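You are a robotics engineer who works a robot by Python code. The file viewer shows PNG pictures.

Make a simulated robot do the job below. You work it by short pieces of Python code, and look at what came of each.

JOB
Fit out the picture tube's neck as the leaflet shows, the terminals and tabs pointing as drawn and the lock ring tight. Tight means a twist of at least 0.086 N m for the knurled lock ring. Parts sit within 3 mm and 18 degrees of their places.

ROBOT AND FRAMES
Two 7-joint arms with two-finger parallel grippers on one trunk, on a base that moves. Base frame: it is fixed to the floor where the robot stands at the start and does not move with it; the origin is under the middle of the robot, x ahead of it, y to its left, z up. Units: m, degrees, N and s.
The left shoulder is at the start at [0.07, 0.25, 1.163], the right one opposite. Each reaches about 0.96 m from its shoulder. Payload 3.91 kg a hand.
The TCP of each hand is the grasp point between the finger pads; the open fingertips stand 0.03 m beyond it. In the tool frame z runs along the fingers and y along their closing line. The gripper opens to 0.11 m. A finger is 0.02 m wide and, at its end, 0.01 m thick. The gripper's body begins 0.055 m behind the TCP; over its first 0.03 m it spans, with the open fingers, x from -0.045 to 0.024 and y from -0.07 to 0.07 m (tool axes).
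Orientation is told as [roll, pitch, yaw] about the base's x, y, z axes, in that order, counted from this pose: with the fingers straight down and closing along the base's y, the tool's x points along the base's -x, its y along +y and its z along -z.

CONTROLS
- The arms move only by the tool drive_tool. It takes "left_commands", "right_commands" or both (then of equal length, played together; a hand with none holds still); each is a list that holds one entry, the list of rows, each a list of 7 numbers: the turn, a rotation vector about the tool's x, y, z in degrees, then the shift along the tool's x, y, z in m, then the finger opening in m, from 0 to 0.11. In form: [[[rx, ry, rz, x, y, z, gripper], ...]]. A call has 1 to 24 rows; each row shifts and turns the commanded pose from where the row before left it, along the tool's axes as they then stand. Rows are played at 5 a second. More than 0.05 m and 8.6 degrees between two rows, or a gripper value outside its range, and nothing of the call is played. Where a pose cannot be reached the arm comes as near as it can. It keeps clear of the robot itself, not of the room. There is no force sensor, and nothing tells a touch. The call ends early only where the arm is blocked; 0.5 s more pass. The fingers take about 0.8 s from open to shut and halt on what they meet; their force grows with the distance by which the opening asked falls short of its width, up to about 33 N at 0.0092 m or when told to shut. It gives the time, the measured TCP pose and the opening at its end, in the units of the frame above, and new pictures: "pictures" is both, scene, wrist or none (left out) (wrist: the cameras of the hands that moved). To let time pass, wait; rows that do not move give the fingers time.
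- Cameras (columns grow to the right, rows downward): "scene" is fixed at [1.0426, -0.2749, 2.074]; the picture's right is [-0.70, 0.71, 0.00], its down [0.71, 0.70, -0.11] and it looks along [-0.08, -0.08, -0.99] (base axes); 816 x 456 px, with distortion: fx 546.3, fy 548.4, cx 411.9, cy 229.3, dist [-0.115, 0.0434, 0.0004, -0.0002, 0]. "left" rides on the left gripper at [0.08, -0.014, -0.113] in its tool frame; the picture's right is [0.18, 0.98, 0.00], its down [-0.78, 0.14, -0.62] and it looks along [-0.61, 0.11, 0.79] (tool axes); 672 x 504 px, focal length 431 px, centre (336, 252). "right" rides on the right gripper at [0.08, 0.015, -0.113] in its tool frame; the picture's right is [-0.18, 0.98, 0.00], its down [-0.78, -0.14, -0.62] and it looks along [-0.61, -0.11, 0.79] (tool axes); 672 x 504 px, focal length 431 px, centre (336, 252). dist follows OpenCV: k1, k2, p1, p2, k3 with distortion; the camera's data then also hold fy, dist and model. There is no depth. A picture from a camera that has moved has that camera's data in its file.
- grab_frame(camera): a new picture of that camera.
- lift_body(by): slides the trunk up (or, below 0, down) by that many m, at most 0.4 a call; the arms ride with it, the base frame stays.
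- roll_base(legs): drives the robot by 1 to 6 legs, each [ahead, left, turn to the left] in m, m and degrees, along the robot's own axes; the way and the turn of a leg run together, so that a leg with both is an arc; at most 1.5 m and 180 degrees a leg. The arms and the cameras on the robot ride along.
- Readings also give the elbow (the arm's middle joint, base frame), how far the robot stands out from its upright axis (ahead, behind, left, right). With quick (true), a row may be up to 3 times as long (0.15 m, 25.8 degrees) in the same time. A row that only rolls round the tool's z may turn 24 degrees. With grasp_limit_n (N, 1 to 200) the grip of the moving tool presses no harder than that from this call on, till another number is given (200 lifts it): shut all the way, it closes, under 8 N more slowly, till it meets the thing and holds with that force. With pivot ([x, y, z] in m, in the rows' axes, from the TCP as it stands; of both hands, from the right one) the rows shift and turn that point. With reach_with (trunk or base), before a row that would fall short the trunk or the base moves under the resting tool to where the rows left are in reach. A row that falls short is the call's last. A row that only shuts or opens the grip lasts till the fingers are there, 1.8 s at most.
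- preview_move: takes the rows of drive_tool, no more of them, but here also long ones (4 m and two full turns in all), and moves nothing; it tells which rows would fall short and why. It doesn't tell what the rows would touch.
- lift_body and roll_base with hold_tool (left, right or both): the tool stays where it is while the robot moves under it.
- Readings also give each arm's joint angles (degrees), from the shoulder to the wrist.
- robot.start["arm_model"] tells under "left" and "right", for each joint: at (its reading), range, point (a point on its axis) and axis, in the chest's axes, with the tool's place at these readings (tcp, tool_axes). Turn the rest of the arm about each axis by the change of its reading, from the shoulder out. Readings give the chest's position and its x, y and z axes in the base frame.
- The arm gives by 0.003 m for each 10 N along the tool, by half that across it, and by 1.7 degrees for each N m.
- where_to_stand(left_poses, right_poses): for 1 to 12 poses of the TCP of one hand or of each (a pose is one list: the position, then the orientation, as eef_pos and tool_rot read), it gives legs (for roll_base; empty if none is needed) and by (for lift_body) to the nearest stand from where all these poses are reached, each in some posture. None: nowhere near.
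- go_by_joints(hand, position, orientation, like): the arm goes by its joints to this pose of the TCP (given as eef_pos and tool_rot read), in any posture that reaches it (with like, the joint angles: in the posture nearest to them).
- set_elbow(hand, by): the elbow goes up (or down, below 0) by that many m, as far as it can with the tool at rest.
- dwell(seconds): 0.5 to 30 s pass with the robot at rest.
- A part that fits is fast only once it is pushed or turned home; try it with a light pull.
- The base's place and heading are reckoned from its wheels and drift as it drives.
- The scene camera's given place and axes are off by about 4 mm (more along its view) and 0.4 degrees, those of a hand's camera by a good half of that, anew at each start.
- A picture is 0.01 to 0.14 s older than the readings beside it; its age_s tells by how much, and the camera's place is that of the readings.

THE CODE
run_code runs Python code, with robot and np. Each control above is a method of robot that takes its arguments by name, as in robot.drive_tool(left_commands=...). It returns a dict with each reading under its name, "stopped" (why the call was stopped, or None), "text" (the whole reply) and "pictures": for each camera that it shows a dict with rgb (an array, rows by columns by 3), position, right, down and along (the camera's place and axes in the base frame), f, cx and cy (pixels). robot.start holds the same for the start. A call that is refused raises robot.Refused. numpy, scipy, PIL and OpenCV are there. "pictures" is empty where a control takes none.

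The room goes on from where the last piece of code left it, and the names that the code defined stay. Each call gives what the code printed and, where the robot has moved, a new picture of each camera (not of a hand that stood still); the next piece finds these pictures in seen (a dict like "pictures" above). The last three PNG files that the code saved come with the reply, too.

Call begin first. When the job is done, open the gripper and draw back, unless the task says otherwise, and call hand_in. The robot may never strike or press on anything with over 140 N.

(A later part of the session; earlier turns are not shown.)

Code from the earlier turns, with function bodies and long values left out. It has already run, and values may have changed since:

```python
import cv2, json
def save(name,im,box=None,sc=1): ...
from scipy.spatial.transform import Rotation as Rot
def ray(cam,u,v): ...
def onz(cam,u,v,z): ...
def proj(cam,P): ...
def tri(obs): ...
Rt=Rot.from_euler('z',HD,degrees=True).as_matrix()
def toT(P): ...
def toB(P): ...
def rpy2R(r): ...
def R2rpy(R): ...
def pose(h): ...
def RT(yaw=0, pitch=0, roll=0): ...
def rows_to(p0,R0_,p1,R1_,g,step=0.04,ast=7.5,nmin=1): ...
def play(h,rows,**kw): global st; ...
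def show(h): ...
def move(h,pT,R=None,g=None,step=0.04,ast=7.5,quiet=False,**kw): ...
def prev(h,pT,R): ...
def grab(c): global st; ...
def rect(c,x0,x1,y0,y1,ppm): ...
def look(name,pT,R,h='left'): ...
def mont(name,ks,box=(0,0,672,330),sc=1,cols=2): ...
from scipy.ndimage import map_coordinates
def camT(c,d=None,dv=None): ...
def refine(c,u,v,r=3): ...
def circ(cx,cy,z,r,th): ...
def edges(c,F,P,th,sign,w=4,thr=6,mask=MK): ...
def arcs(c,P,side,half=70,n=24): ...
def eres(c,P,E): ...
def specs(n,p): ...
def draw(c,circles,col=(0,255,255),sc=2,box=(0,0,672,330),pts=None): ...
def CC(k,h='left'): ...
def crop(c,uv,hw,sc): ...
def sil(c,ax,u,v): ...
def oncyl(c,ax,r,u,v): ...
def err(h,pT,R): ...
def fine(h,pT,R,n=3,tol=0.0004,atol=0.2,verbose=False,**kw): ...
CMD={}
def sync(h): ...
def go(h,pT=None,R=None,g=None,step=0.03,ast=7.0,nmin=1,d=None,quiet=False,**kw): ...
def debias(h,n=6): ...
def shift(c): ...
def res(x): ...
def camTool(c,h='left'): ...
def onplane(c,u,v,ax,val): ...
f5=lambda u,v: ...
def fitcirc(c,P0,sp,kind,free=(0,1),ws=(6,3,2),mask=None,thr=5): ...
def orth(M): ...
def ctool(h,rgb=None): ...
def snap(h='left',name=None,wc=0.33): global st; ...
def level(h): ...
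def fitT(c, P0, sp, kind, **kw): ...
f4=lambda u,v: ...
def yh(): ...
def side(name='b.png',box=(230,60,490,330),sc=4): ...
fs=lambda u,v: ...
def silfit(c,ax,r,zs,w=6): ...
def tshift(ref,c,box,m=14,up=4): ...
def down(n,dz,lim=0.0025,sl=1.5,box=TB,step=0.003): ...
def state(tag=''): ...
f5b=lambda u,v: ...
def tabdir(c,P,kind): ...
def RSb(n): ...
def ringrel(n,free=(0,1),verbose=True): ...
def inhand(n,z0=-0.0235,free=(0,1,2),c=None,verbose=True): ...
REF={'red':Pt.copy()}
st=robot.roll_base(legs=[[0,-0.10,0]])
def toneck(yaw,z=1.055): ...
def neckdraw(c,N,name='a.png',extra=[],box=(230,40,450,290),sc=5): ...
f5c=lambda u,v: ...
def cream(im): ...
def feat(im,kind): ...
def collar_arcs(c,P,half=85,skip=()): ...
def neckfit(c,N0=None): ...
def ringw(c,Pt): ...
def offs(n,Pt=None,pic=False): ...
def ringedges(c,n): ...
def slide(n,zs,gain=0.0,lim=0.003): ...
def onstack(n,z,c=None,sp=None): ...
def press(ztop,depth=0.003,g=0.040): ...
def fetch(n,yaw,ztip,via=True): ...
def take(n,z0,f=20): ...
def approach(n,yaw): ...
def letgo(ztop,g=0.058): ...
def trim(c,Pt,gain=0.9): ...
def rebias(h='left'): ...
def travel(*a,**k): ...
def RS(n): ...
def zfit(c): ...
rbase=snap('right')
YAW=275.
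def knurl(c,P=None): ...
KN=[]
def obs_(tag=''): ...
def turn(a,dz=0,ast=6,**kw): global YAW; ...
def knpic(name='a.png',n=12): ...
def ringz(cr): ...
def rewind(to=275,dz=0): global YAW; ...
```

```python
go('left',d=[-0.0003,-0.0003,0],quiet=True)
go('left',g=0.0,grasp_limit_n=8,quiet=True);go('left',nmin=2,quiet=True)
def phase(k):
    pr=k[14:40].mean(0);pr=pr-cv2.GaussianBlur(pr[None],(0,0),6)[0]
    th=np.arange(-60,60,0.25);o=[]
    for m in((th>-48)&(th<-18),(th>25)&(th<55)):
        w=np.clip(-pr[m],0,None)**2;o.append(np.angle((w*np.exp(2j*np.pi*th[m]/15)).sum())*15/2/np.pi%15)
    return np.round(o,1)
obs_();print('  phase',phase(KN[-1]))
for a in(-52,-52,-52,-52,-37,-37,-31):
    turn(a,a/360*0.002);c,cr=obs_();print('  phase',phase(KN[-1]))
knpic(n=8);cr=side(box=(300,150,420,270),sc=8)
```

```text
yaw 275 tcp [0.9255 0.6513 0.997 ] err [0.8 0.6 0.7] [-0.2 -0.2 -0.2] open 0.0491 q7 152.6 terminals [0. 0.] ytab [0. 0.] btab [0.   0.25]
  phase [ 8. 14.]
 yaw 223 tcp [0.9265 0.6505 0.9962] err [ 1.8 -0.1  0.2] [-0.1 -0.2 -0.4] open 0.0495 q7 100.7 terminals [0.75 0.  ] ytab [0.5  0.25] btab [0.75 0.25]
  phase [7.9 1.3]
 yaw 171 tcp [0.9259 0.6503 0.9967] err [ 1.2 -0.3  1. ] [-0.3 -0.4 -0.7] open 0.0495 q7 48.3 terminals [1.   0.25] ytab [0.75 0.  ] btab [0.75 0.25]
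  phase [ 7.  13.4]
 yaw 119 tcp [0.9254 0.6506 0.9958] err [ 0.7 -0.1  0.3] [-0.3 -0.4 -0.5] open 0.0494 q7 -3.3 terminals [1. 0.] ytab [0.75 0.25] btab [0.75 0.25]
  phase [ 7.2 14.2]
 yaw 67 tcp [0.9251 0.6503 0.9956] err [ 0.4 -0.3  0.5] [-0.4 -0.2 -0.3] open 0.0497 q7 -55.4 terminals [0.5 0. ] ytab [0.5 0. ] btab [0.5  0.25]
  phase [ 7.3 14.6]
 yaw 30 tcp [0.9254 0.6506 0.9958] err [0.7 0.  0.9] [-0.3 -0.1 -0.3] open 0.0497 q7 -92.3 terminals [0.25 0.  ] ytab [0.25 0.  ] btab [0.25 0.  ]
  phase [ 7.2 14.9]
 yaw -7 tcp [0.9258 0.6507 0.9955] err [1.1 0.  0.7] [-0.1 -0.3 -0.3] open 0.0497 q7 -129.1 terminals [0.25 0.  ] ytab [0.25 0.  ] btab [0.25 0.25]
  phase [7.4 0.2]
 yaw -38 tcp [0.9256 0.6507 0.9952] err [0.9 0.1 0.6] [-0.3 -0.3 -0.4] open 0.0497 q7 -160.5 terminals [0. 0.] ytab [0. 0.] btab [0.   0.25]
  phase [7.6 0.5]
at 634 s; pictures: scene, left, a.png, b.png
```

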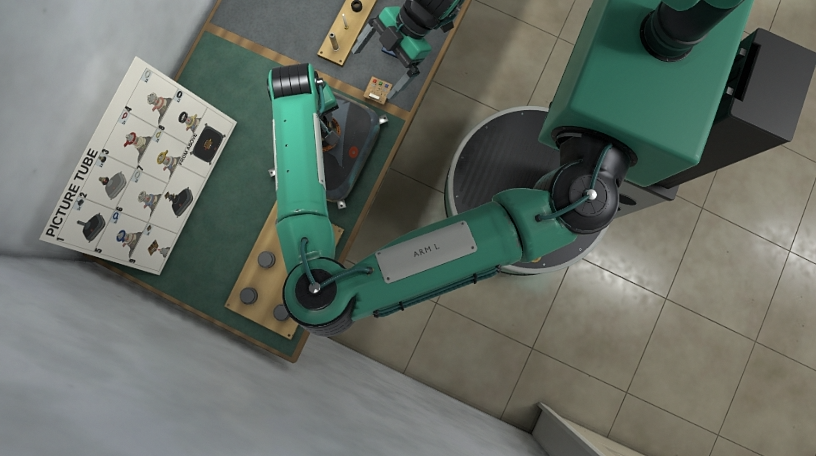

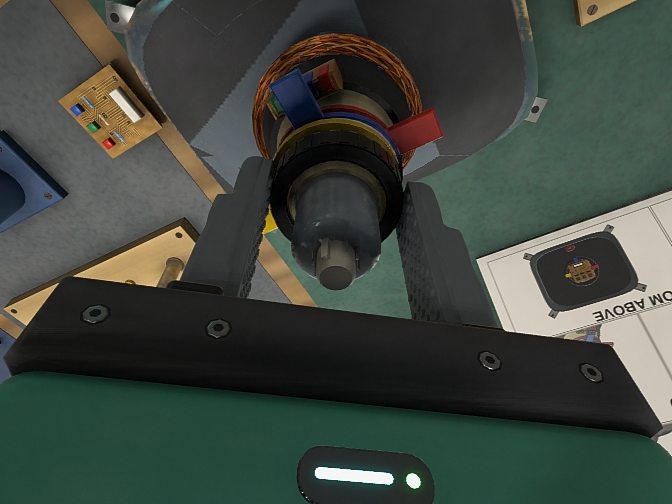

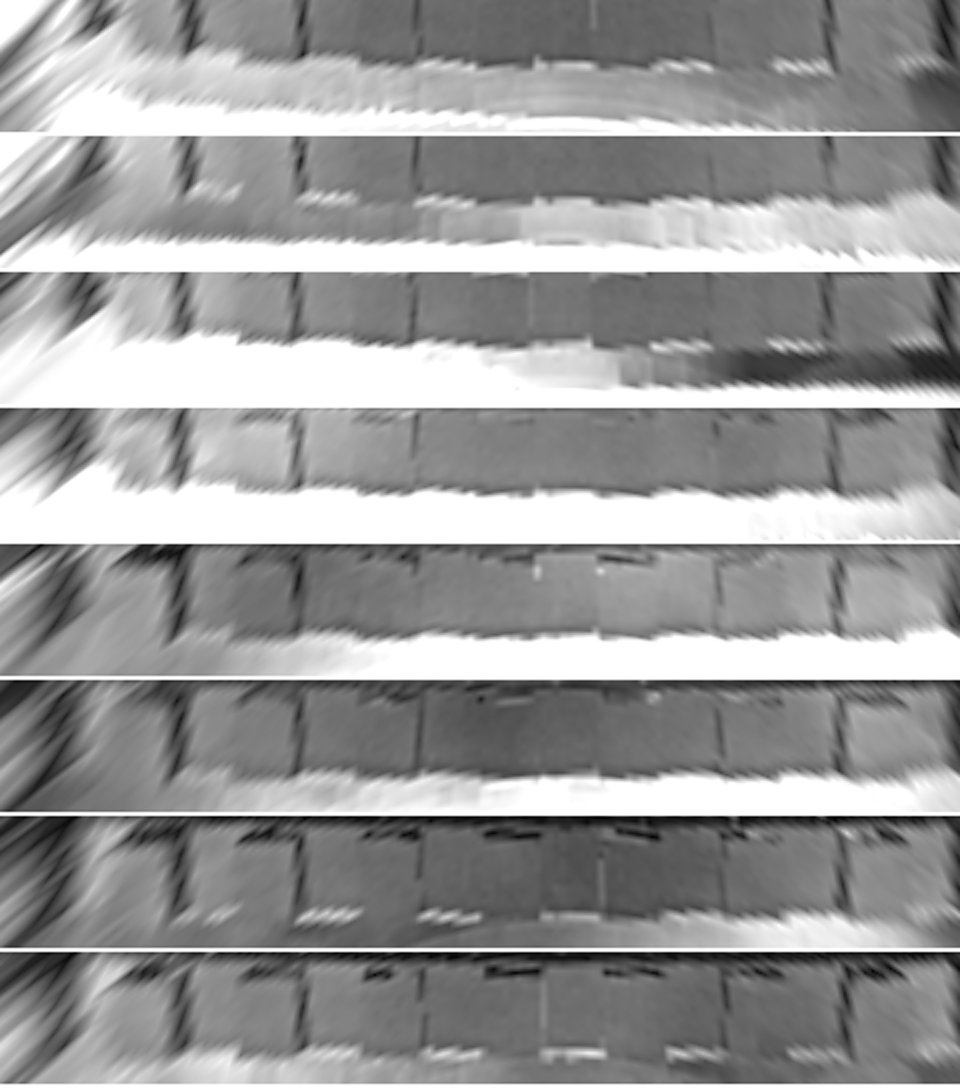

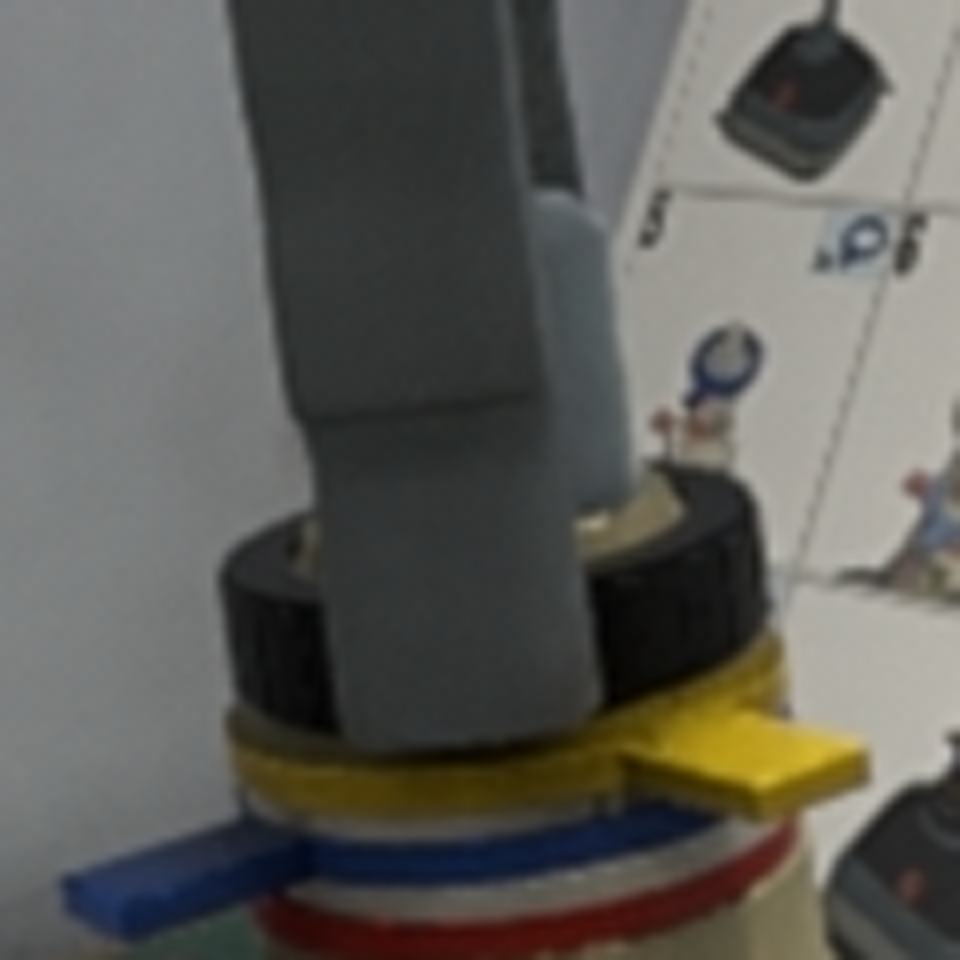

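```python
c,d=rewind(275,0)
go('left',g=0.0,grasp_limit_n=6,quiet=True);go('left',nmin=3,quiet=True)
c,cr=obs_();ph0=phase(KN[-1]);print('  phase',ph0);r3=cr;k0=len(KN)
def dph(a,b): return (a-b+7.5)%15-7.5
for i in range(14):
    turn(-20,-0.00006,ast=4);c,cr=obs_();ph=phase(KN[-1]);yt=tshift(r3,cr,(308,165,345,185),m=10)[:2];tm=tshift(r3,cr,(372,112,405,150),m=10)[:2]
    print('  phase',ph,dph(ph,ph0))
    if abs(dph(ph,ph0)[0])>2.2 or np.abs(yt-tm).max()>1.5 or np.abs(tm).max()>2: break
    ph0=ph
knpic(n=min(8,len(KN)-k0+1));cr=side(box=(300,150,420,270),sc=8)
```

```text
neck off mm [-0.3 -0.6] 0.12 22
 yaw 275 tcp [0.9255 0.6511 0.9963] err [0.8 0.4 1.8] [-0.1 -0.3 -0.5] open 0.0487 q7 152.6 terminals [0.25 0.  ] ytab [0.25 0.  ] btab [0.25 0.25]
  phase [10.7  2.1]
 yaw 255 tcp [0.9258 0.6509 0.996 ] err [1.1 0.2 1.5] [-0.2  0.1 -0.1] open 0.0487 q7 132.7 terminals [0.5  0.25] ytab [0.25 0.25] btab [0.5  0.25]
  phase [10.5  2. ] [-0.2 -0.1]
 yaw 235 tcp [0.9257 0.6502 0.9957] err [ 1.  -0.4  1.2] [-0.1 -0.4 -0.1] open 0.0487 q7 113.1 terminals [0.5  0.25] ytab [0.25 0.  ] btab [0.5  0.25]
  phase [ 6.  14.8] [-4.5 -2.2]
at 649 s; pictures: scene, left, a.png, b.png
```

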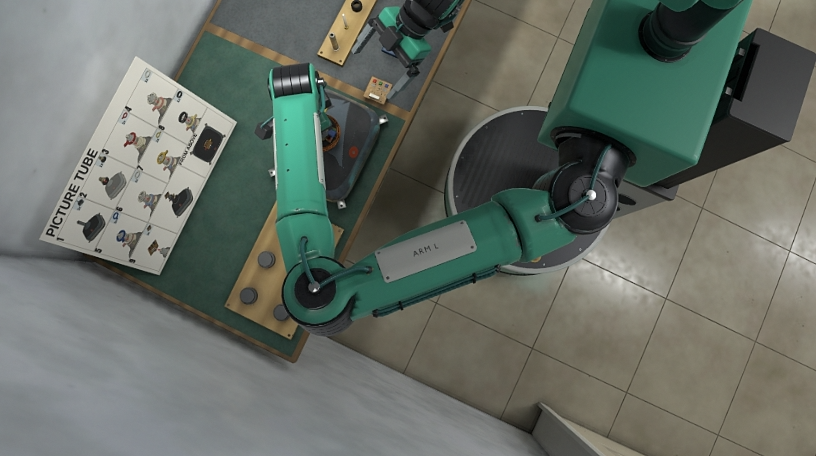

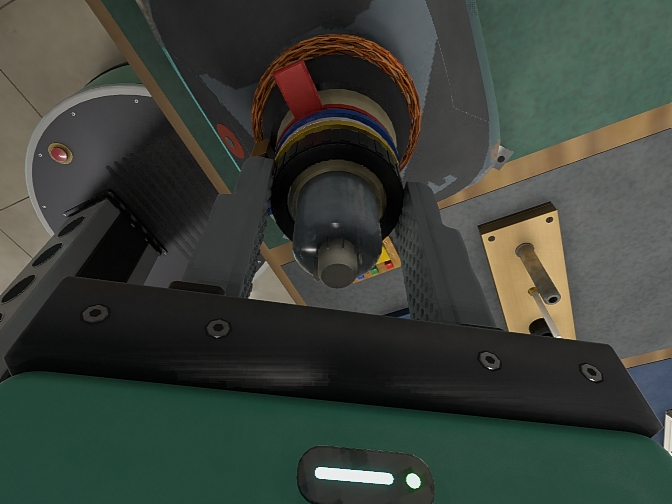

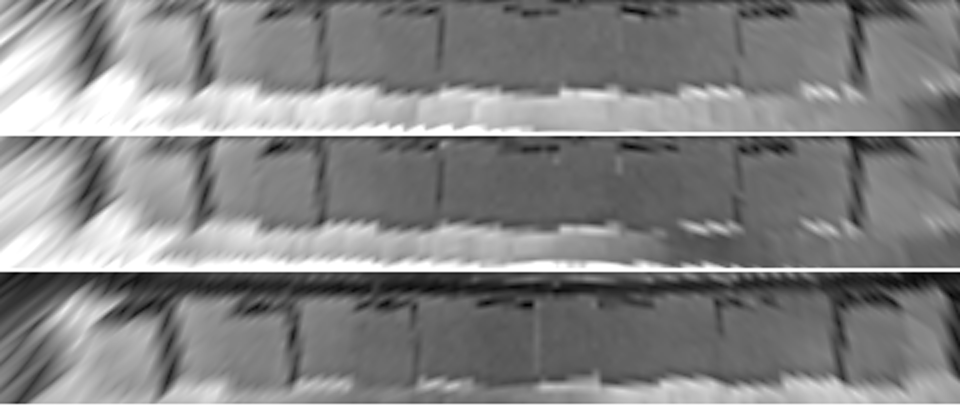

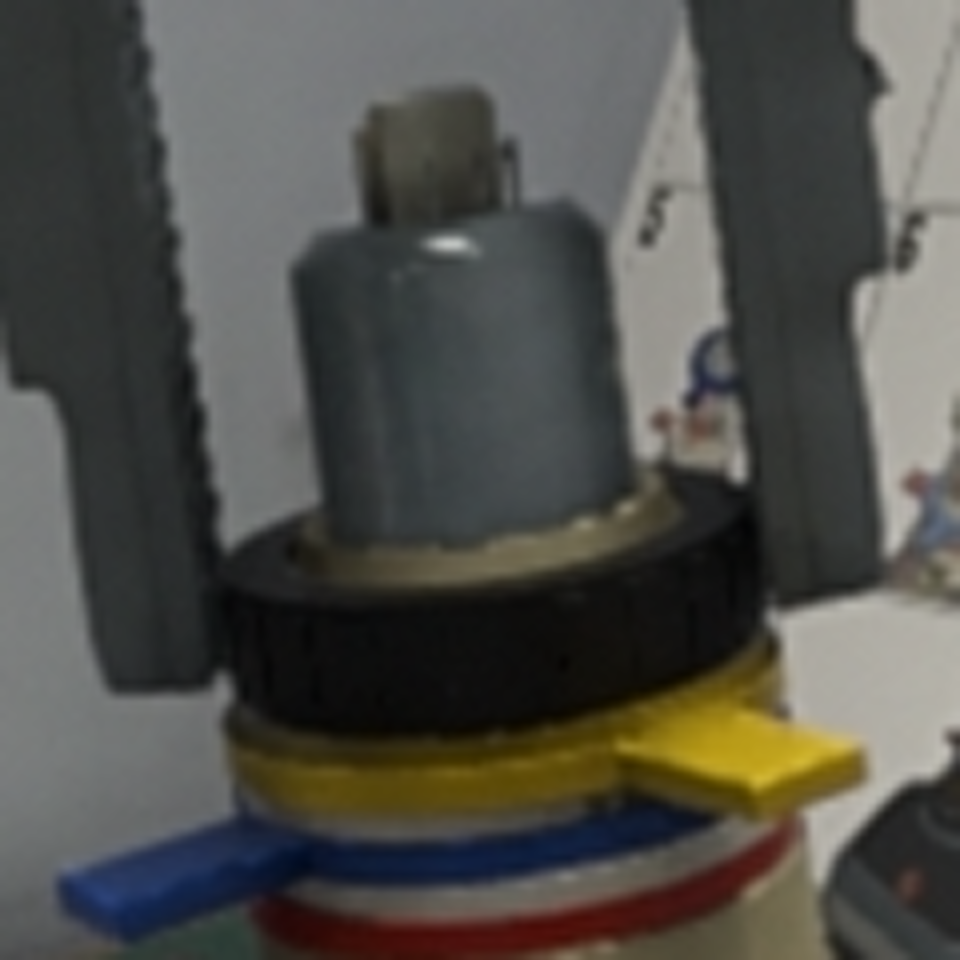

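```python
def creep(n,a=-4):
    global ph0
    tot=0
    for i in range(n):
        turn(a,0,ast=2);c,cr=obs_();ph=phase(KN[-1]);s_=dph(ph,ph0);ph0=ph;tot+=s_.mean()
        print('  slip',s_.round(1),'ring turned %.1f'%(-a-s_.mean()))
    print('hand',-a*n,'ring',round(-a*n-tot,1))
ph0=phase(KN[-1]);k0=len(KN)
creep(4)
go('left',g=0.0,grasp_limit_n=10,nmin=3,quiet=True)
creep(5)
knpic(n=10)
```

```text
yaw 231 tcp [0.9251 0.6503 0.9957] err [ 0.3 -0.4  1.2] [-0.1 -0.2 -0.3] open 0.049 q7 108.7 terminals [0.75 0.  ] ytab [0.5 0. ] btab [0.5  0.25]
  slip [ 0.  -0.1] ring turned 4.1
 yaw 227 tcp [0.9259 0.6503 0.9957] err [ 1.2 -0.3  1.3] [-0.3 -0.4 -0.2] open 0.0488 q7 104.9 terminals [0.75 0.25] ytab [0.5 0. ] btab [0.75 0.25]
  slip [ 0.  -0.1] ring turned 4.0
 yaw 223 tcp [0.9252 0.6506 0.9956] err [ 0.5 -0.   1.1] [-0.3 -0.1 -0.4] open 0.0488 q7 100.6 terminals [0.25 0.  ] ytab [0.25 0.  ] btab [0.5  0.25]
  slip [0.  0.1] ring turned 4.0
 yaw 219 tcp [0.9258 0.6506 0.9953] err [ 1.  -0.   0.9] [-0.2 -0.  -0.4] open 0.0488 q7 96.5 terminals [0.25 0.  ] ytab [0.25 0.  ] btab [0.5 0. ]
  slip [ 0.1 -0.1] ring turned 4.0
hand 16 ring 16.0
 yaw 215 tcp [0.9259 0.6502 0.9956] err [ 1.2 -0.5  1.2] [-0.2 -0.  -0.1] open 0.0483 q7 92.8 terminals [0.25 0.  ] ytab [0.25 0.  ] btab [0.25 0.  ]
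  slip [-0.1 -0.2] ring turned 4.1
 yaw 211 tcp [0.9256 0.6505 0.9956] err [ 0.9 -0.2  1.1] [-0.2 -0.2 -0.3] open 0.0483 q7 88.9 terminals [0.75 0.  ] ytab [0.5 0. ] btab [0.75 0.25]
  slip [-0.4 -0.2] ring turned 4.3
 yaw 207 tcp [0.9257 0.6504 0.9957] err [ 1.  -0.2  1.3] [-0.1 -0.3 -0.1] open 0.0483 q7 84.9 terminals [0.75 0.25] ytab [0.5 0. ] btab [0.75 0.25]
  slip [-0.2 -0.2] ring turned 4.2
 yaw 203 tcp [0.9256 0.6506 0.9953] err [ 0.9 -0.   0.9] [-0.1 -0.3 -0.3] open 0.0483 q7 80.7 terminals [0.75 0.25] ytab [ 0.75 -0.25] btab [0.5  0.25]
  slip [-0.1 -0.2] ring turned 4.2
 yaw 199 tcp [0.9253 0.6504 0.9951] err [ 0.6 -0.3  0.7] [-0.1 -0.1 -0.2] open 0.0482 q7 77.0 terminals [0.75 0.  ] ytab [ 0.75 -0.25] btab [0.75 0.25]
  slip [-0.6 -0.3] ring turned 4.5
hand 20 ring 21.2
at 666 s; pictures: scene, left, a.png
```

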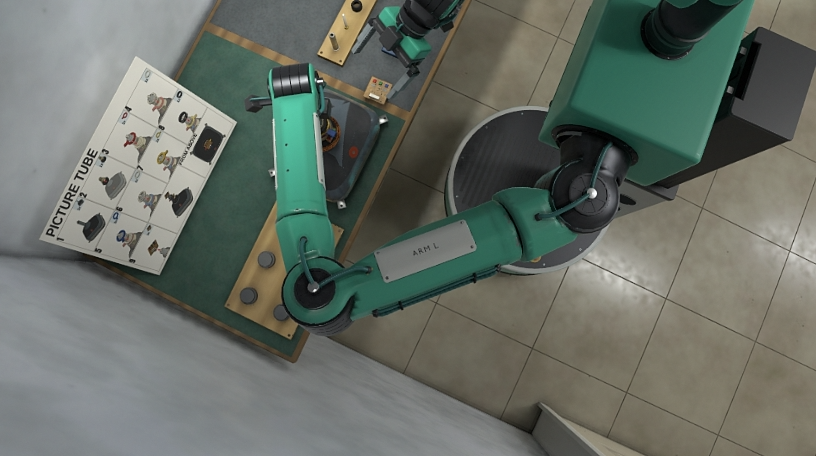

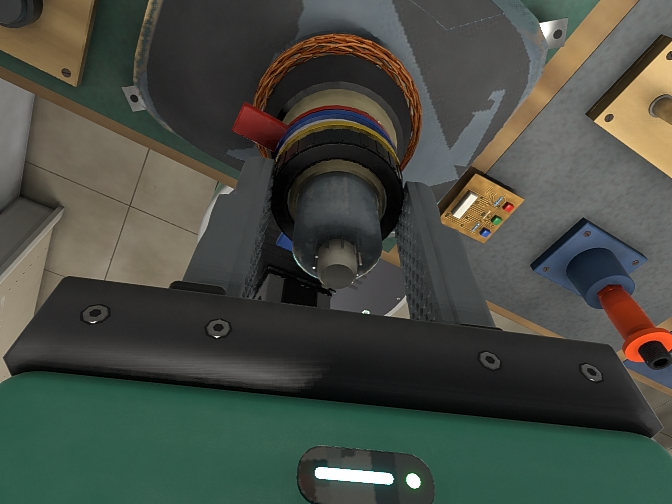

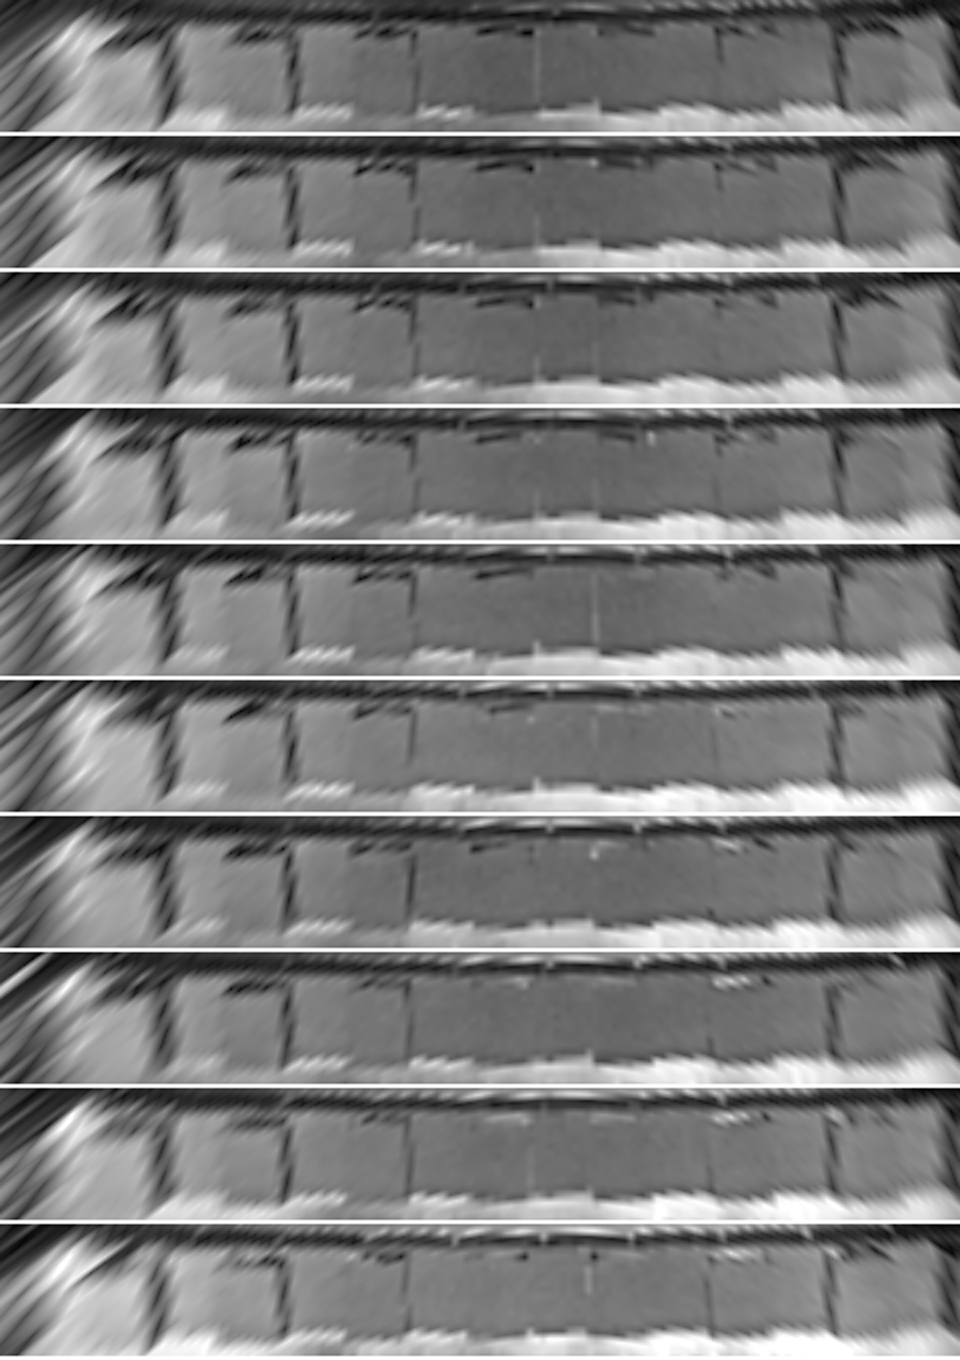

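```python
go('left',g=0.0,grasp_limit_n=8,nmin=2,quiet=True)
def run(n,a=-6,dzs=-0.00002,stop=3):
    global ph0
    cnt=0;tot=0
    for i in range(n):
        if YAW+a<-42: print('wrist at its end');break
        turn(a,dzs,ast=3);c=snap();cr=snap('right');KN.append(knurl(c));ph=phase(KN[-1]);s_=(ph-ph0+5)%15-5;ph0=ph
        yt=tshift(r3,cr,(308,165,345,185),m=10)[:2];tm=tshift(r3,cr,(372,112,405,150),m=10)[:2];bt=tshift(r3,cr,(382,150,415,170),m=10)[:2]
        tot+=-a-s_.mean()
        print('yaw %.0f'%YAW,'slip',s_.round(1),'ring sum %.1f'%tot,'z %.4f'%c['tcp'][2],'rot err',err('left',*CMD['left'])[1].round(1),'open',st['left_opening'],'term',tm,'y',yt,'b',bt)
        cnt=cnt+1 if s_.mean()>0.6*abs(a) else 0
        if cnt>=stop or np.abs(yt-tm).max()>2 or np.abs(tm).max()>2.2: break
run(24)
knpic(n=8);cr=side(box=(300,150,420,270),sc=8)
```

```text
yaw 193 slip [ 0.  -0.1] ring sum 6.0 z 0.9957 rot err [ 0.  -0.1 -0.3] open 0.0482 term [0.5 0. ] y [ 0.5  -0.25] b [0.25 0.  ]
yaw 187 slip [ 0.  -0.1] ring sum 12.1 z 0.9951 rot err [ 0.  -0.1 -0.2] open 0.0482 term [0.5 0. ] y [ 0.5 -0.5] b [0.25 0.  ]
yaw 181 slip [-0.1  0.3] ring sum 18.0 z 0.9953 rot err [ 0.  -0.3 -0.4] open 0.0482 term [0.5 0. ] y [ 0.25 -0.25] b [0.5 0. ]
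yaw 175 slip [ 0.  -0.2] ring sum 24.1 z 0.9955 rot err [ 0.4 -0.2 -0.1] open 0.048 term [0.25 0.  ] y [ 0.25 -0.25] b [0.25 0.  ]
yaw 169 slip [-0.1 -0.2] ring sum 30.2 z 0.9950 rot err [-0.  -0.2 -0.3] open 0.048 term [0. 0.] y [ 0.   -0.25] b [0. 0.]
yaw 163 slip [-0.3 -0.8] ring sum 36.8 z 0.9955 rot err [-0.1  0.  -0.4] open 0.048 term [0. 0.] y [-0.25  0.  ] b [0. 0.]
yaw 157 slip [-0.7 -0.3] ring sum 43.3 z 0.9951 rot err [-0.2 -0.3 -0. ] open 0.048 term [0.25 0.  ] y [0. 0.] b [0.25 0.  ]
yaw 151 slip [-0.2 -0.2] ring sum 49.5 z 0.9955 rot err [-0.3 -0.3 -0.4] open 0.048 term [0.25 0.  ] y [0. 0.] b [0.25 0.  ]
yaw 145 slip [0.  0.1] ring sum 55.5 z 0.9955 rot err [-0.1 -0.2 -0.2] open 0.048 term [0. 0.] y [-0.25 -0.25] b [0. 0.]
yaw 139 slip [0.  0.1] ring sum 61.4 z 0.9956 rot err [-0.3 -0.2 -0.4] open 0.048 term [0.5 0. ] y [0.25 0.  ] b [0.5 0. ]
yaw 133 slip [-0.1 -0.1] ring sum 67.5 z 0.9956 rot err [-0.1 -0.1 -0.2] open 0.048 term [0. 0.] y [0. 0.] b [0. 0.]
yaw 127 slip [-0.1  0.2] ring sum 73.5 z 0.9949 rot err [-0.4 -0.3 -0.5] open 0.048 term [0.25 0.  ] y [ 0.25 -0.25] b [0.25 0.  ]
yaw 121 slip [ 0.  -0.2] ring sum 79.5 z 0.9951 rot err [-0.4 -0.1 -0.2] open 0.048 term [0. 0.] y [0. 0.] b [0. 0.]
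yaw 115 slip [-0.1 -0.3] ring sum 85.8 z 0.9957 rot err [-0.1 -0.2 -0.2] open 0.048 term [0. 0.] y [ 0.   -0.25] b [0. 0.]
yaw 109 slip [0.1 0.7] ring sum 91.3 z 0.9955 rot err [-0.5 -0.1 -0.2] open 0.048 term [0.5 0. ] y [ 0.25 -0.25] b [0.25 0.  ]
yaw 103 slip [-0.3 -0.5] ring sum 97.8 z 0.9953 rot err [-0.3 -0.2 -0.6] open 0.048 term [0.25 0.  ] y [0.25 0.  ] b [0.25 0.  ]
yaw 97 slip [0.  1.1] ring sum 103.2 z 0.9971 rot err [-0.4 -0.2 -0.6] open 0.048 term [0. 0.] y [ 0.   -0.25] b [0. 0.]
yaw 91 slip [-0.2 -1. ] ring sum 109.8 z 0.9975 rot err [-0.2 -0.1 -0.4] open 0.048 term [0. 0.] y [ 0.   -0.25] b [0. 0.]
yaw 85 slip [-0.1 -0.2] ring sum 116.0 z 0.9971 rot err [-0.2 -0.1 -0.1] open 0.048 term [0.25 0.  ] y [ 0.25 -0.25] b [0.25 0.  ]
yaw 79 slip [-0.1 -0.1] ring sum 122.0 z 0.9959 rot err [-0.3 -0.  -0.5] open 0.048 term [0.25 0.  ] y [0. 0.] b [0.25 0.  ]
yaw 73 slip [-0.1  0.1] ring sum 128.0 z 0.9958 rot err [-0.4 -0.2 -0.4] open 0.048 term [0.5 0. ] y [ 0.25 -0.25] b [0.5 0. ]
yaw 67 slip [-0.1  0.1] ring sum 134.0 z 0.9956 rot err [-0.3 -0.2 -0.2] open 0.048 term [ 0.25 -0.25] y [0. 0.] b [0.25 0.  ]
yaw 61 slip [0.2 0. ] ring sum 139.9 z 0.9967 rot err [-0.3 -0.2 -0.3] open 0.048 term [0.25 0.  ] y [ 0.   -0.25] b [0.25 0.  ]
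yaw 55 slip [ 0.  -0.2] ring sum 146.0 z 0.9966 rot err [-0.5 -0.2 -0.4] open 0.048 term [0. 0.] y [ 0.   -0.25] b [0. 0.]
at 713 s; pictures: scene, left, a.png, b.png
```

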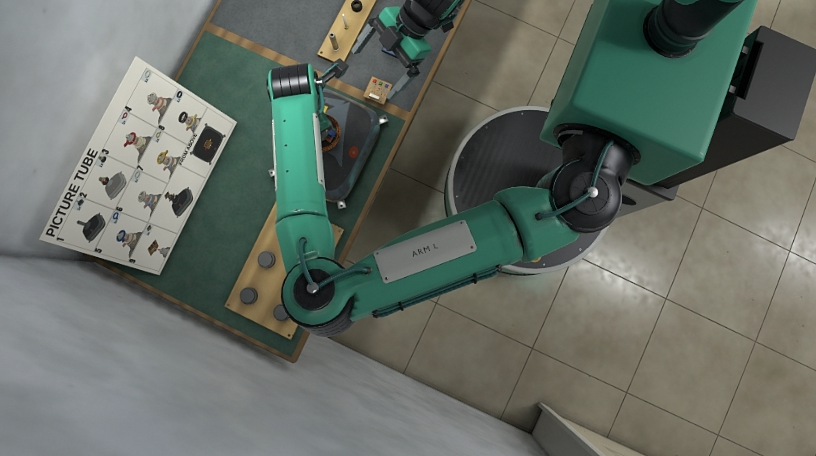

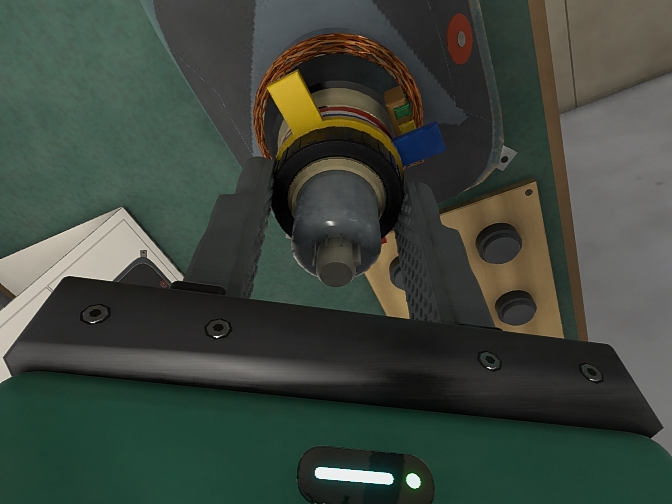

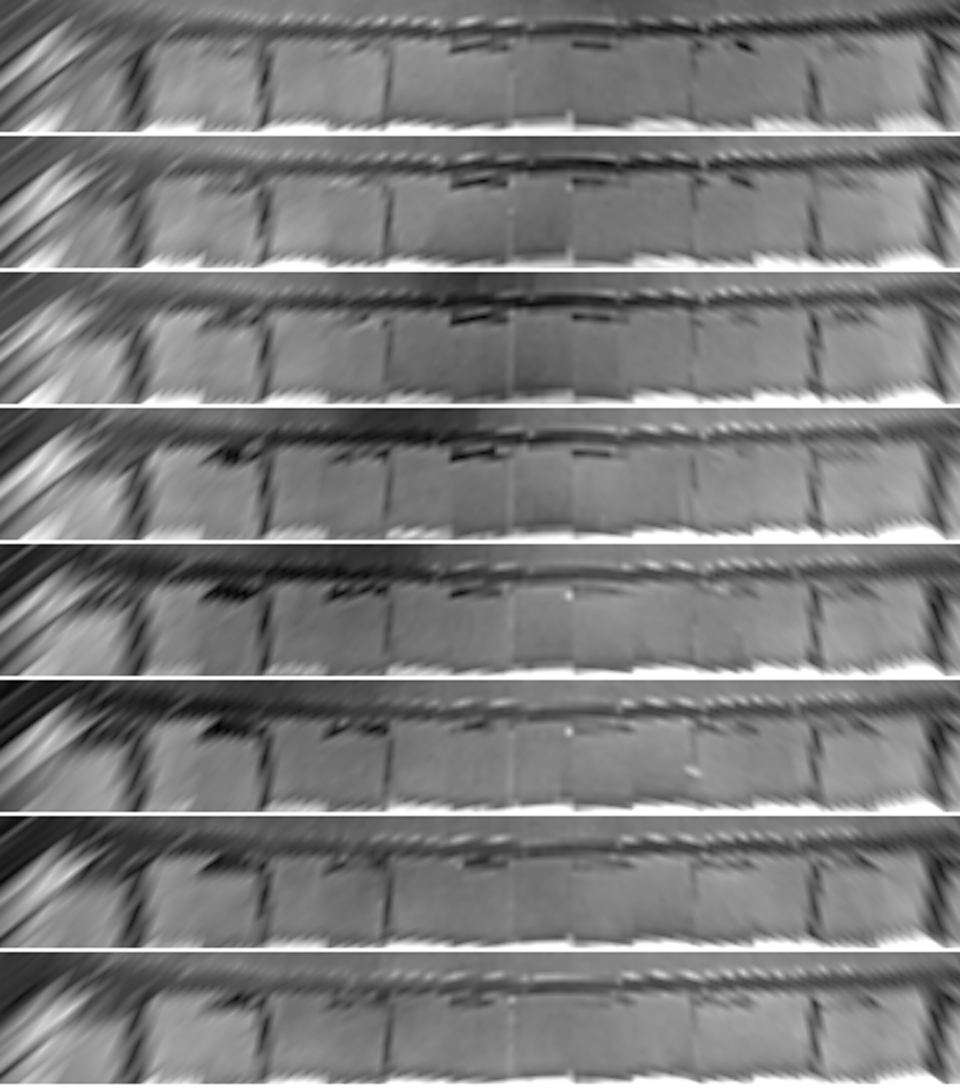

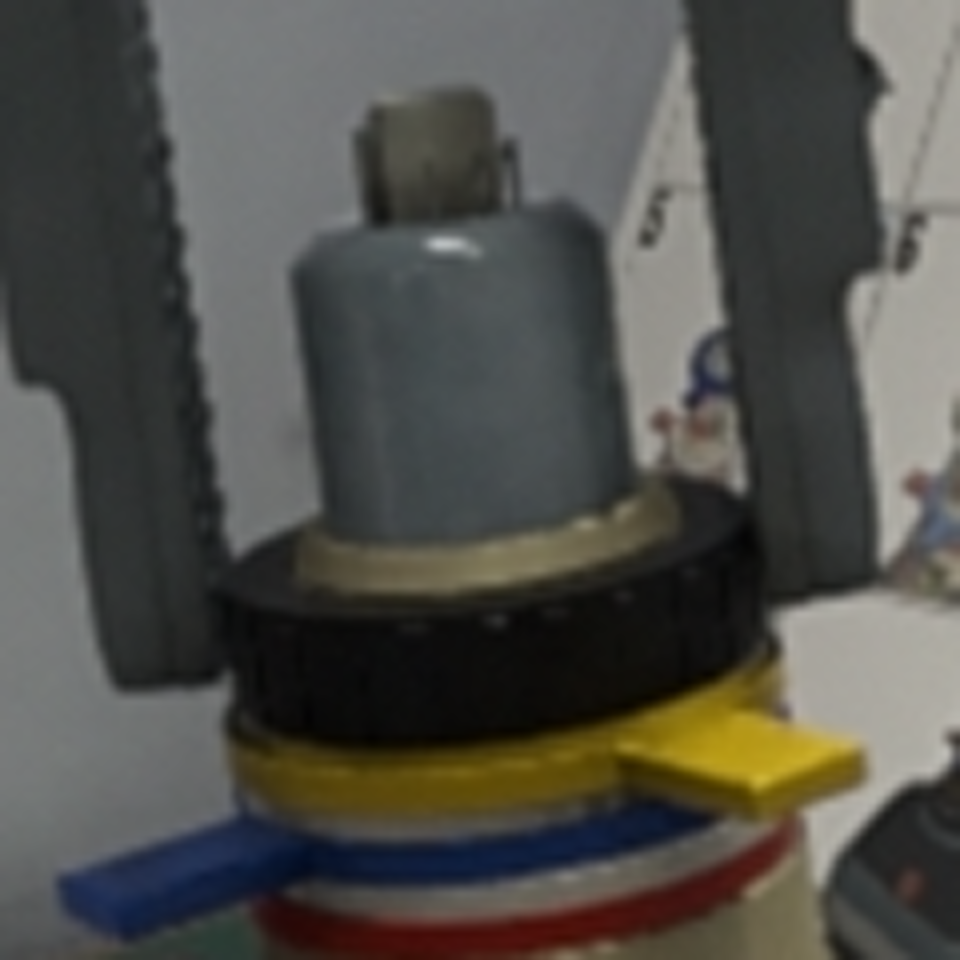

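```python
go('left',d=[0,0,-0.001],quiet=True)
run(16)
knpic(n=8);cr=side(box=(300,150,420,270),sc=8)
```

```text
yaw 49 slip [0.1 0.2] ring sum 5.8 z 0.9962 rot err [-0.3 -0.2  0. ] open 0.048 term [0. 0.] y [ 0.   -0.25] b [0. 0.]
yaw 43 slip [0.1 0.1] ring sum 11.8 z 0.9963 rot err [-0.4 -0.2 -0.3] open 0.048 term [0.25 0.  ] y [ 0.   -0.25] b [0. 0.]
yaw 37 slip [-0.2  0. ] ring sum 17.9 z 0.9962 rot err [-0.2 -0.1 -0.1] open 0.048 term [0. 0.] y [ 0.   -0.25] b [0. 0.]
yaw 31 slip [ 0.1 -0.1] ring sum 23.9 z 0.9966 rot err [-0.3 -0.2 -0.3] open 0.048 term [0.75 0.  ] y [ 0.5  -0.25] b [0.25 0.  ]
yaw 25 slip [0.2 0. ] ring sum 29.8 z 0.9963 rot err [-0.4 -0.2 -0.2] open 0.048 term [0.5 0. ] y [ 0.5  -0.25] b [0.5 0. ]
yaw 19 slip [-0.1 -0.1] ring sum 35.9 z 0.9961 rot err [-0.3 -0.4 -0.2] open 0.048 term [0.5 0. ] y [ 0.25 -0.5 ] b [0.25 0.  ]
yaw 13 slip [-0.1 -0.1] ring sum 42.0 z 0.9959 rot err [-0.3 -0.3 -0.3] open 0.048 term [0.5 0. ] y [ 0.5 -0.5] b [0.25 0.  ]
yaw 7 slip [-0.1  0.2] ring sum 47.9 z 0.9963 rot err [-0.4 -0.2 -0.3] open 0.048 term [0.5 0. ] y [ 0.75 -0.75] b [0.25 0.  ]
yaw 1 slip [ 0.  -0.5] ring sum 54.2 z 0.9957 rot err [-0.3 -0.2 -0.3] open 0.0479 term [0.5 0. ] y [ 0.5 -0.5] b [0.5 0. ]
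yaw -5 slip [0.1 0.1] ring sum 60.1 z 0.9961 rot err [-0.4 -0.1 -0.3] open 0.0479 term [0.5 0. ] y [ 0.25 -0.25] b [0.5 0. ]
yaw -11 slip [-0.1  0.1] ring sum 66.1 z 0.9959 rot err [-0.1 -0.2 -0.4] open 0.0479 term [0.25 0.  ] y [ 0.25 -0.25] b [0.25 0.  ]
yaw -17 slip [0.2 0.7] ring sum 71.6 z 0.9957 rot err [-0.3 -0.3 -0.5] open 0.0479 term [0.5 0. ] y [ 0.5  -0.25] b [0.5 0. ]
yaw -23 slip [ 0.  -0.6] ring sum 77.9 z 0.9963 rot err [-0.4 -0.2 -0.4] open 0.0479 term [0.5 0. ] y [0. 0.] b [0.5 0. ]
yaw -29 slip [ 0.1 -0.1] ring sum 83.9 z 0.9955 rot err [-0.3 -0.3 -0.5] open 0.0479 term [0.25 0.  ] y [0. 0.] b [0.25 0.  ]
yaw -35 slip [0.  0.4] ring sum 89.7 z 0.9959 rot err [-0.5 -0.2 -0.3] open 0.0479 term [0.5 0. ] y [ 0.   -0.25] b [0.5 0. ]
yaw -41 slip [0.2 0.3] ring sum 95.5 z 0.9955 rot err [-0.5 -0.1 -0.2] open 0.0479 term [0.5 0. ] y [ 0.25 -0.25] b [0.5 0. ]
at 745 s; pictures: scene, left, a.png, b.png
```

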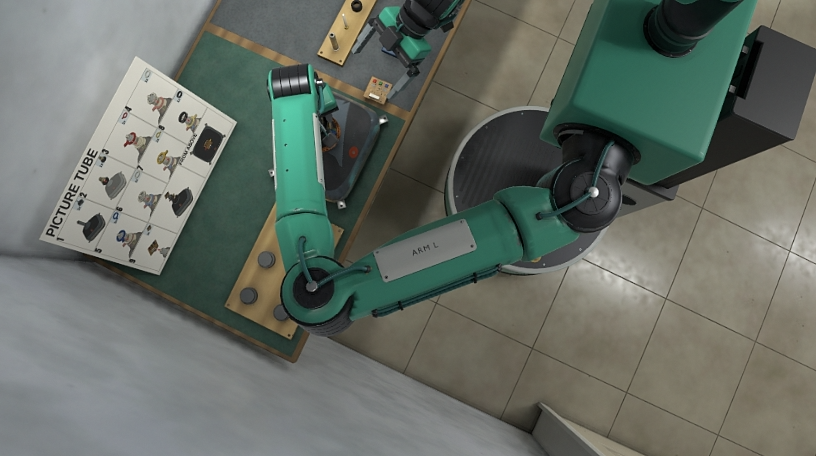

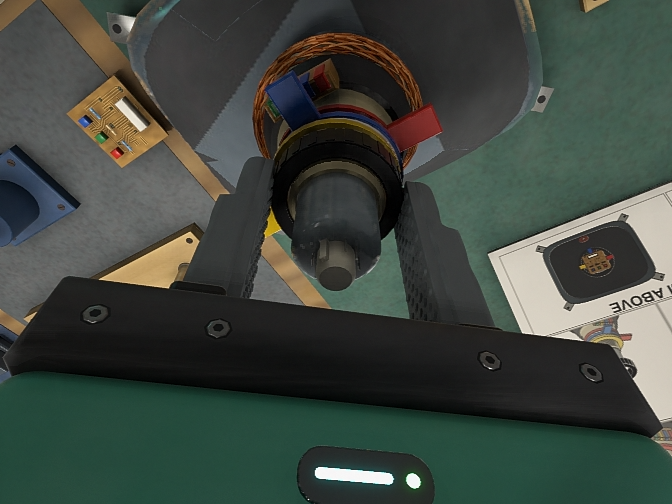

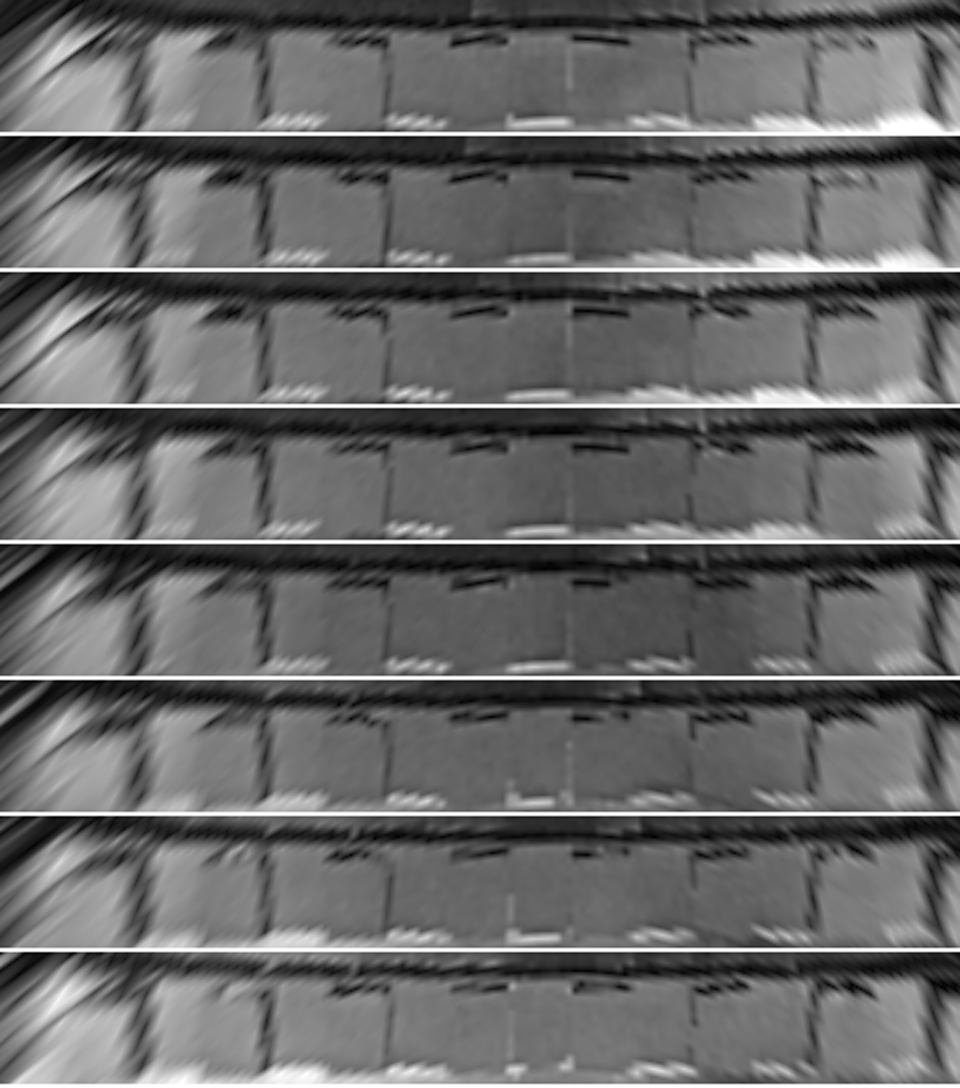

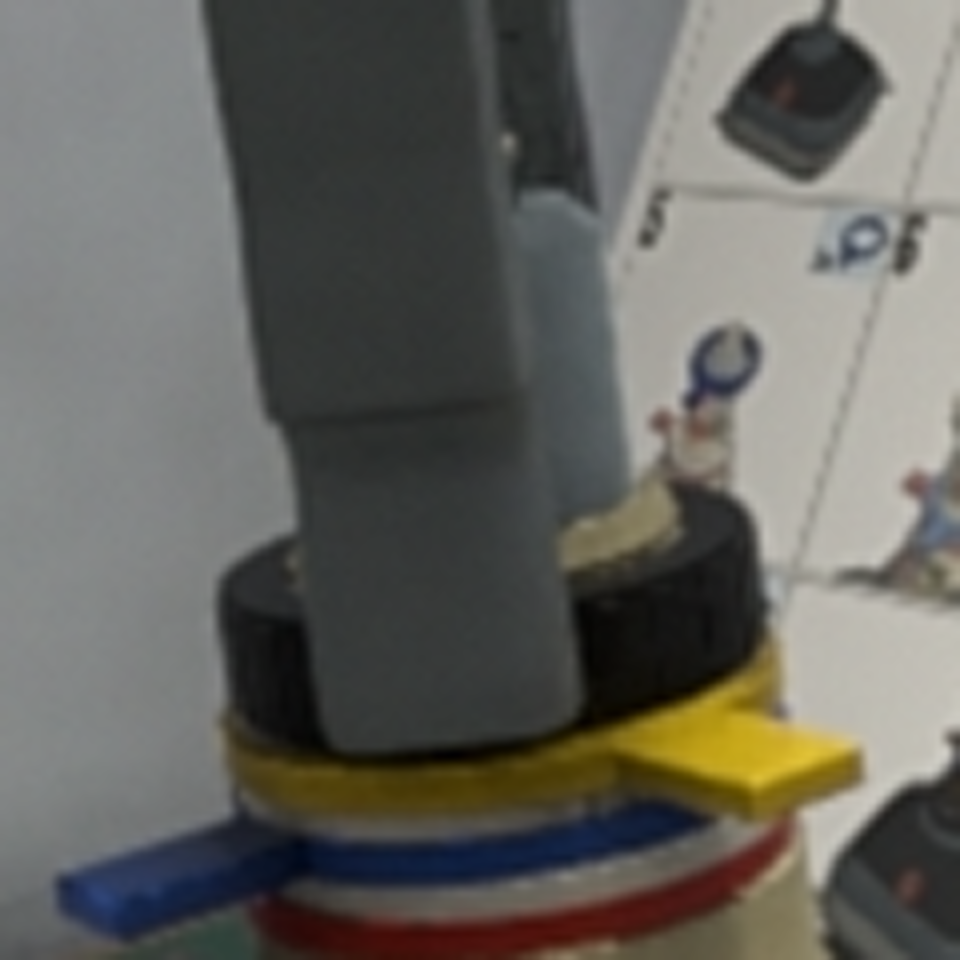

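```python
print(CMD['left'][0],err('left',*CMD['left']))
c,d=rewind(275,0);print(c['tcp'],CMD['left'][0],st['robot x, y, heading'],st['chest position'])
cr=side('b.png',box=(300,150,420,270),sc=8)
go('left',d=[*(0.5*d),0.9945-c['tcp'][2]],quiet=True)
go('left',g=0.0,grasp_limit_n=8,quiet=True);go('left',nmin=3,quiet=True)
c,cr=obs_();ph0=phase(KN[-1]);print('  phase',ph0)
run(24)
knpic(n=8);cr=side('c.png',box=(300,150,420,270),sc=8)
```

```text
[0.9247 0.6506 0.9926] (array([0.001 , 0.0005, 0.0031]), array([-0.489 , -0.1042, -0.201 ]))
neck off mm [-0.5  0.4] 0.1 21
[0.9252 0.6511 0.9944] [0.9247 0.6506 0.9926] [0.5062, -0.2032, -70.0] [0.5107, -0.2099, 1.2769]
 yaw 275 tcp [0.9249 0.6511 0.9944] err [0.4 0.3 1.6] [-0.2 -0.3 -0.6] open 0.0498 q7 152.6 terminals [0.75 0.25] ytab [0.25 0.  ] btab [0.5  0.25]
  phase [ 3.5 11.2]
yaw 269 slip [0.2 0. ] ring sum 5.9 z 0.9941 rot err [-0.2 -0.2 -0.2] open 0.0498 term [0.5 0. ] y [ 0.25 -0.25] b [0.5  0.25]
yaw 263 slip [0.  0.1] ring sum 11.8 z 0.9953 rot err [-0.2 -0.2 -0.5] open 0.0498 term [0.5 0. ] y [ 0.25 -0.25] b [0.5 0. ]
yaw 257 slip [0.1 0. ] ring sum 17.8 z 0.9954 rot err [-0.3 -0.1 -0.4] open 0.0498 term [0.5 0. ] y [ 0.25 -0.25] b [0.5 0. ]
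yaw 251 slip [-0.2  0. ] ring sum 23.9 z 0.9945 rot err [-0.3 -0.2 -0.2] open 0.0498 term [0.75 0.  ] y [0.25 0.  ] b [0.5  0.25]
yaw 245 slip [0.2 0. ] ring sum 29.8 z 0.9958 rot err [-0.2 -0.2 -0.3] open 0.0498 term [0.5 0. ] y [ 0.25 -0.25] b [0.5 0. ]
yaw 239 slip [0. 0.] ring sum 35.8 z 0.9940 rot err [-0.4 -0.3 -0.5] open 0.0498 term [0.5 0. ] y [ 0.25 -0.25] b [0.5 0. ]
yaw 233 slip [-0.1  0.1] ring sum 41.8 z 0.9955 rot err [-0.3 -0.1 -0.2] open 0.0498 term [0.75 0.  ] y [ 0.25 -0.25] b [0.5 0. ]
yaw 227 slip [-0.4  0. ] ring sum 48.0 z 0.9955 rot err [-0.4 -0.4 -0.6] open 0.0498 term [0.75 0.  ] y [ 0.5  -0.25] b [0.75 0.25]
yaw 221 slip [ 0.  -0.1] ring sum 54.0 z 0.9959 rot err [-0.1 -0.3 -0.3] open 0.0498 term [0.75 0.  ] y [ 0.5  -0.25] b [0.75 0.  ]
yaw 215 slip [-0.1  0. ] ring sum 60.1 z 0.9954 rot err [-0.2 -0.4 -0.4] open 0.0498 term [0.75 0.  ] y [ 0.5  -0.25] b [0.75 0.  ]
yaw 209 slip [0.2 0.1] ring sum 65.9 z 0.9957 rot err [-0.1 -0.2 -0.3] open 0.0498 term [0.5 0. ] y [ 0.25 -0.25] b [0.5 0. ]
yaw 203 slip [0.  0.4] ring sum 71.7 z 0.9958 rot err [-0.2 -0.3 -0.6] open 0.0498 term [0.5 0. ] y [ 0.25 -0.25] b [0.5 0. ]
yaw 197 slip [ 0.1 -0.3] ring sum 77.8 z 0.9951 rot err [-0.1 -0.2 -0.4] open 0.0498 term [0.5 0. ] y [ 0.5 -0.5] b [0.5  0.25]
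yaw 191 slip [-0.1  0.3] ring sum 83.7 z 0.9960 rot err [-0.1 -0.4 -0.6] open 0.0498 term [0.75 0.  ] y [ 1.25 -0.75] b [1.   0.25]
yaw 185 slip [-0.1  0.3] ring sum 89.6 z 0.9961 rot err [-0.3 -0.  -0.6] open 0.0496 term [0.75 0.  ] y [ 1.5  -1.25] b [1.   0.25]
yaw 179 slip [0.  1.8] ring sum 94.7 z 0.9966 rot err [-0.2 -0.2 -0.2] open 0.0496 term [0.5 0. ] y [ 1.25 -1.25] b [1.  0.5]
yaw 173 slip [-1.1 -0.3] ring sum 101.4 z 0.9965 rot err [-0.2  0.  -0.4] open 0.0496 term [0.25 0.  ] y [ 1.5  -1.75] b [0.75 0.5 ]
yaw 167 slip [ 1.9 -0.3] ring sum 106.6 z 0.9961 rot err [-0.3 -0.2 -0.5] open 0.0494 term [0.25 0.  ] y [ 1.75 -2.  ] b [1.  0.5]
yaw 161 slip [0.8 1.6] ring sum 111.4 z 0.9966 rot err [-0.2 -0.3 -0.3] open 0.0499 term [0.5 0. ] y [ 2.   -2.25] b [1.25 0.75]
at 792 s; pictures: scene, left, b.png, a.png, c.png
```

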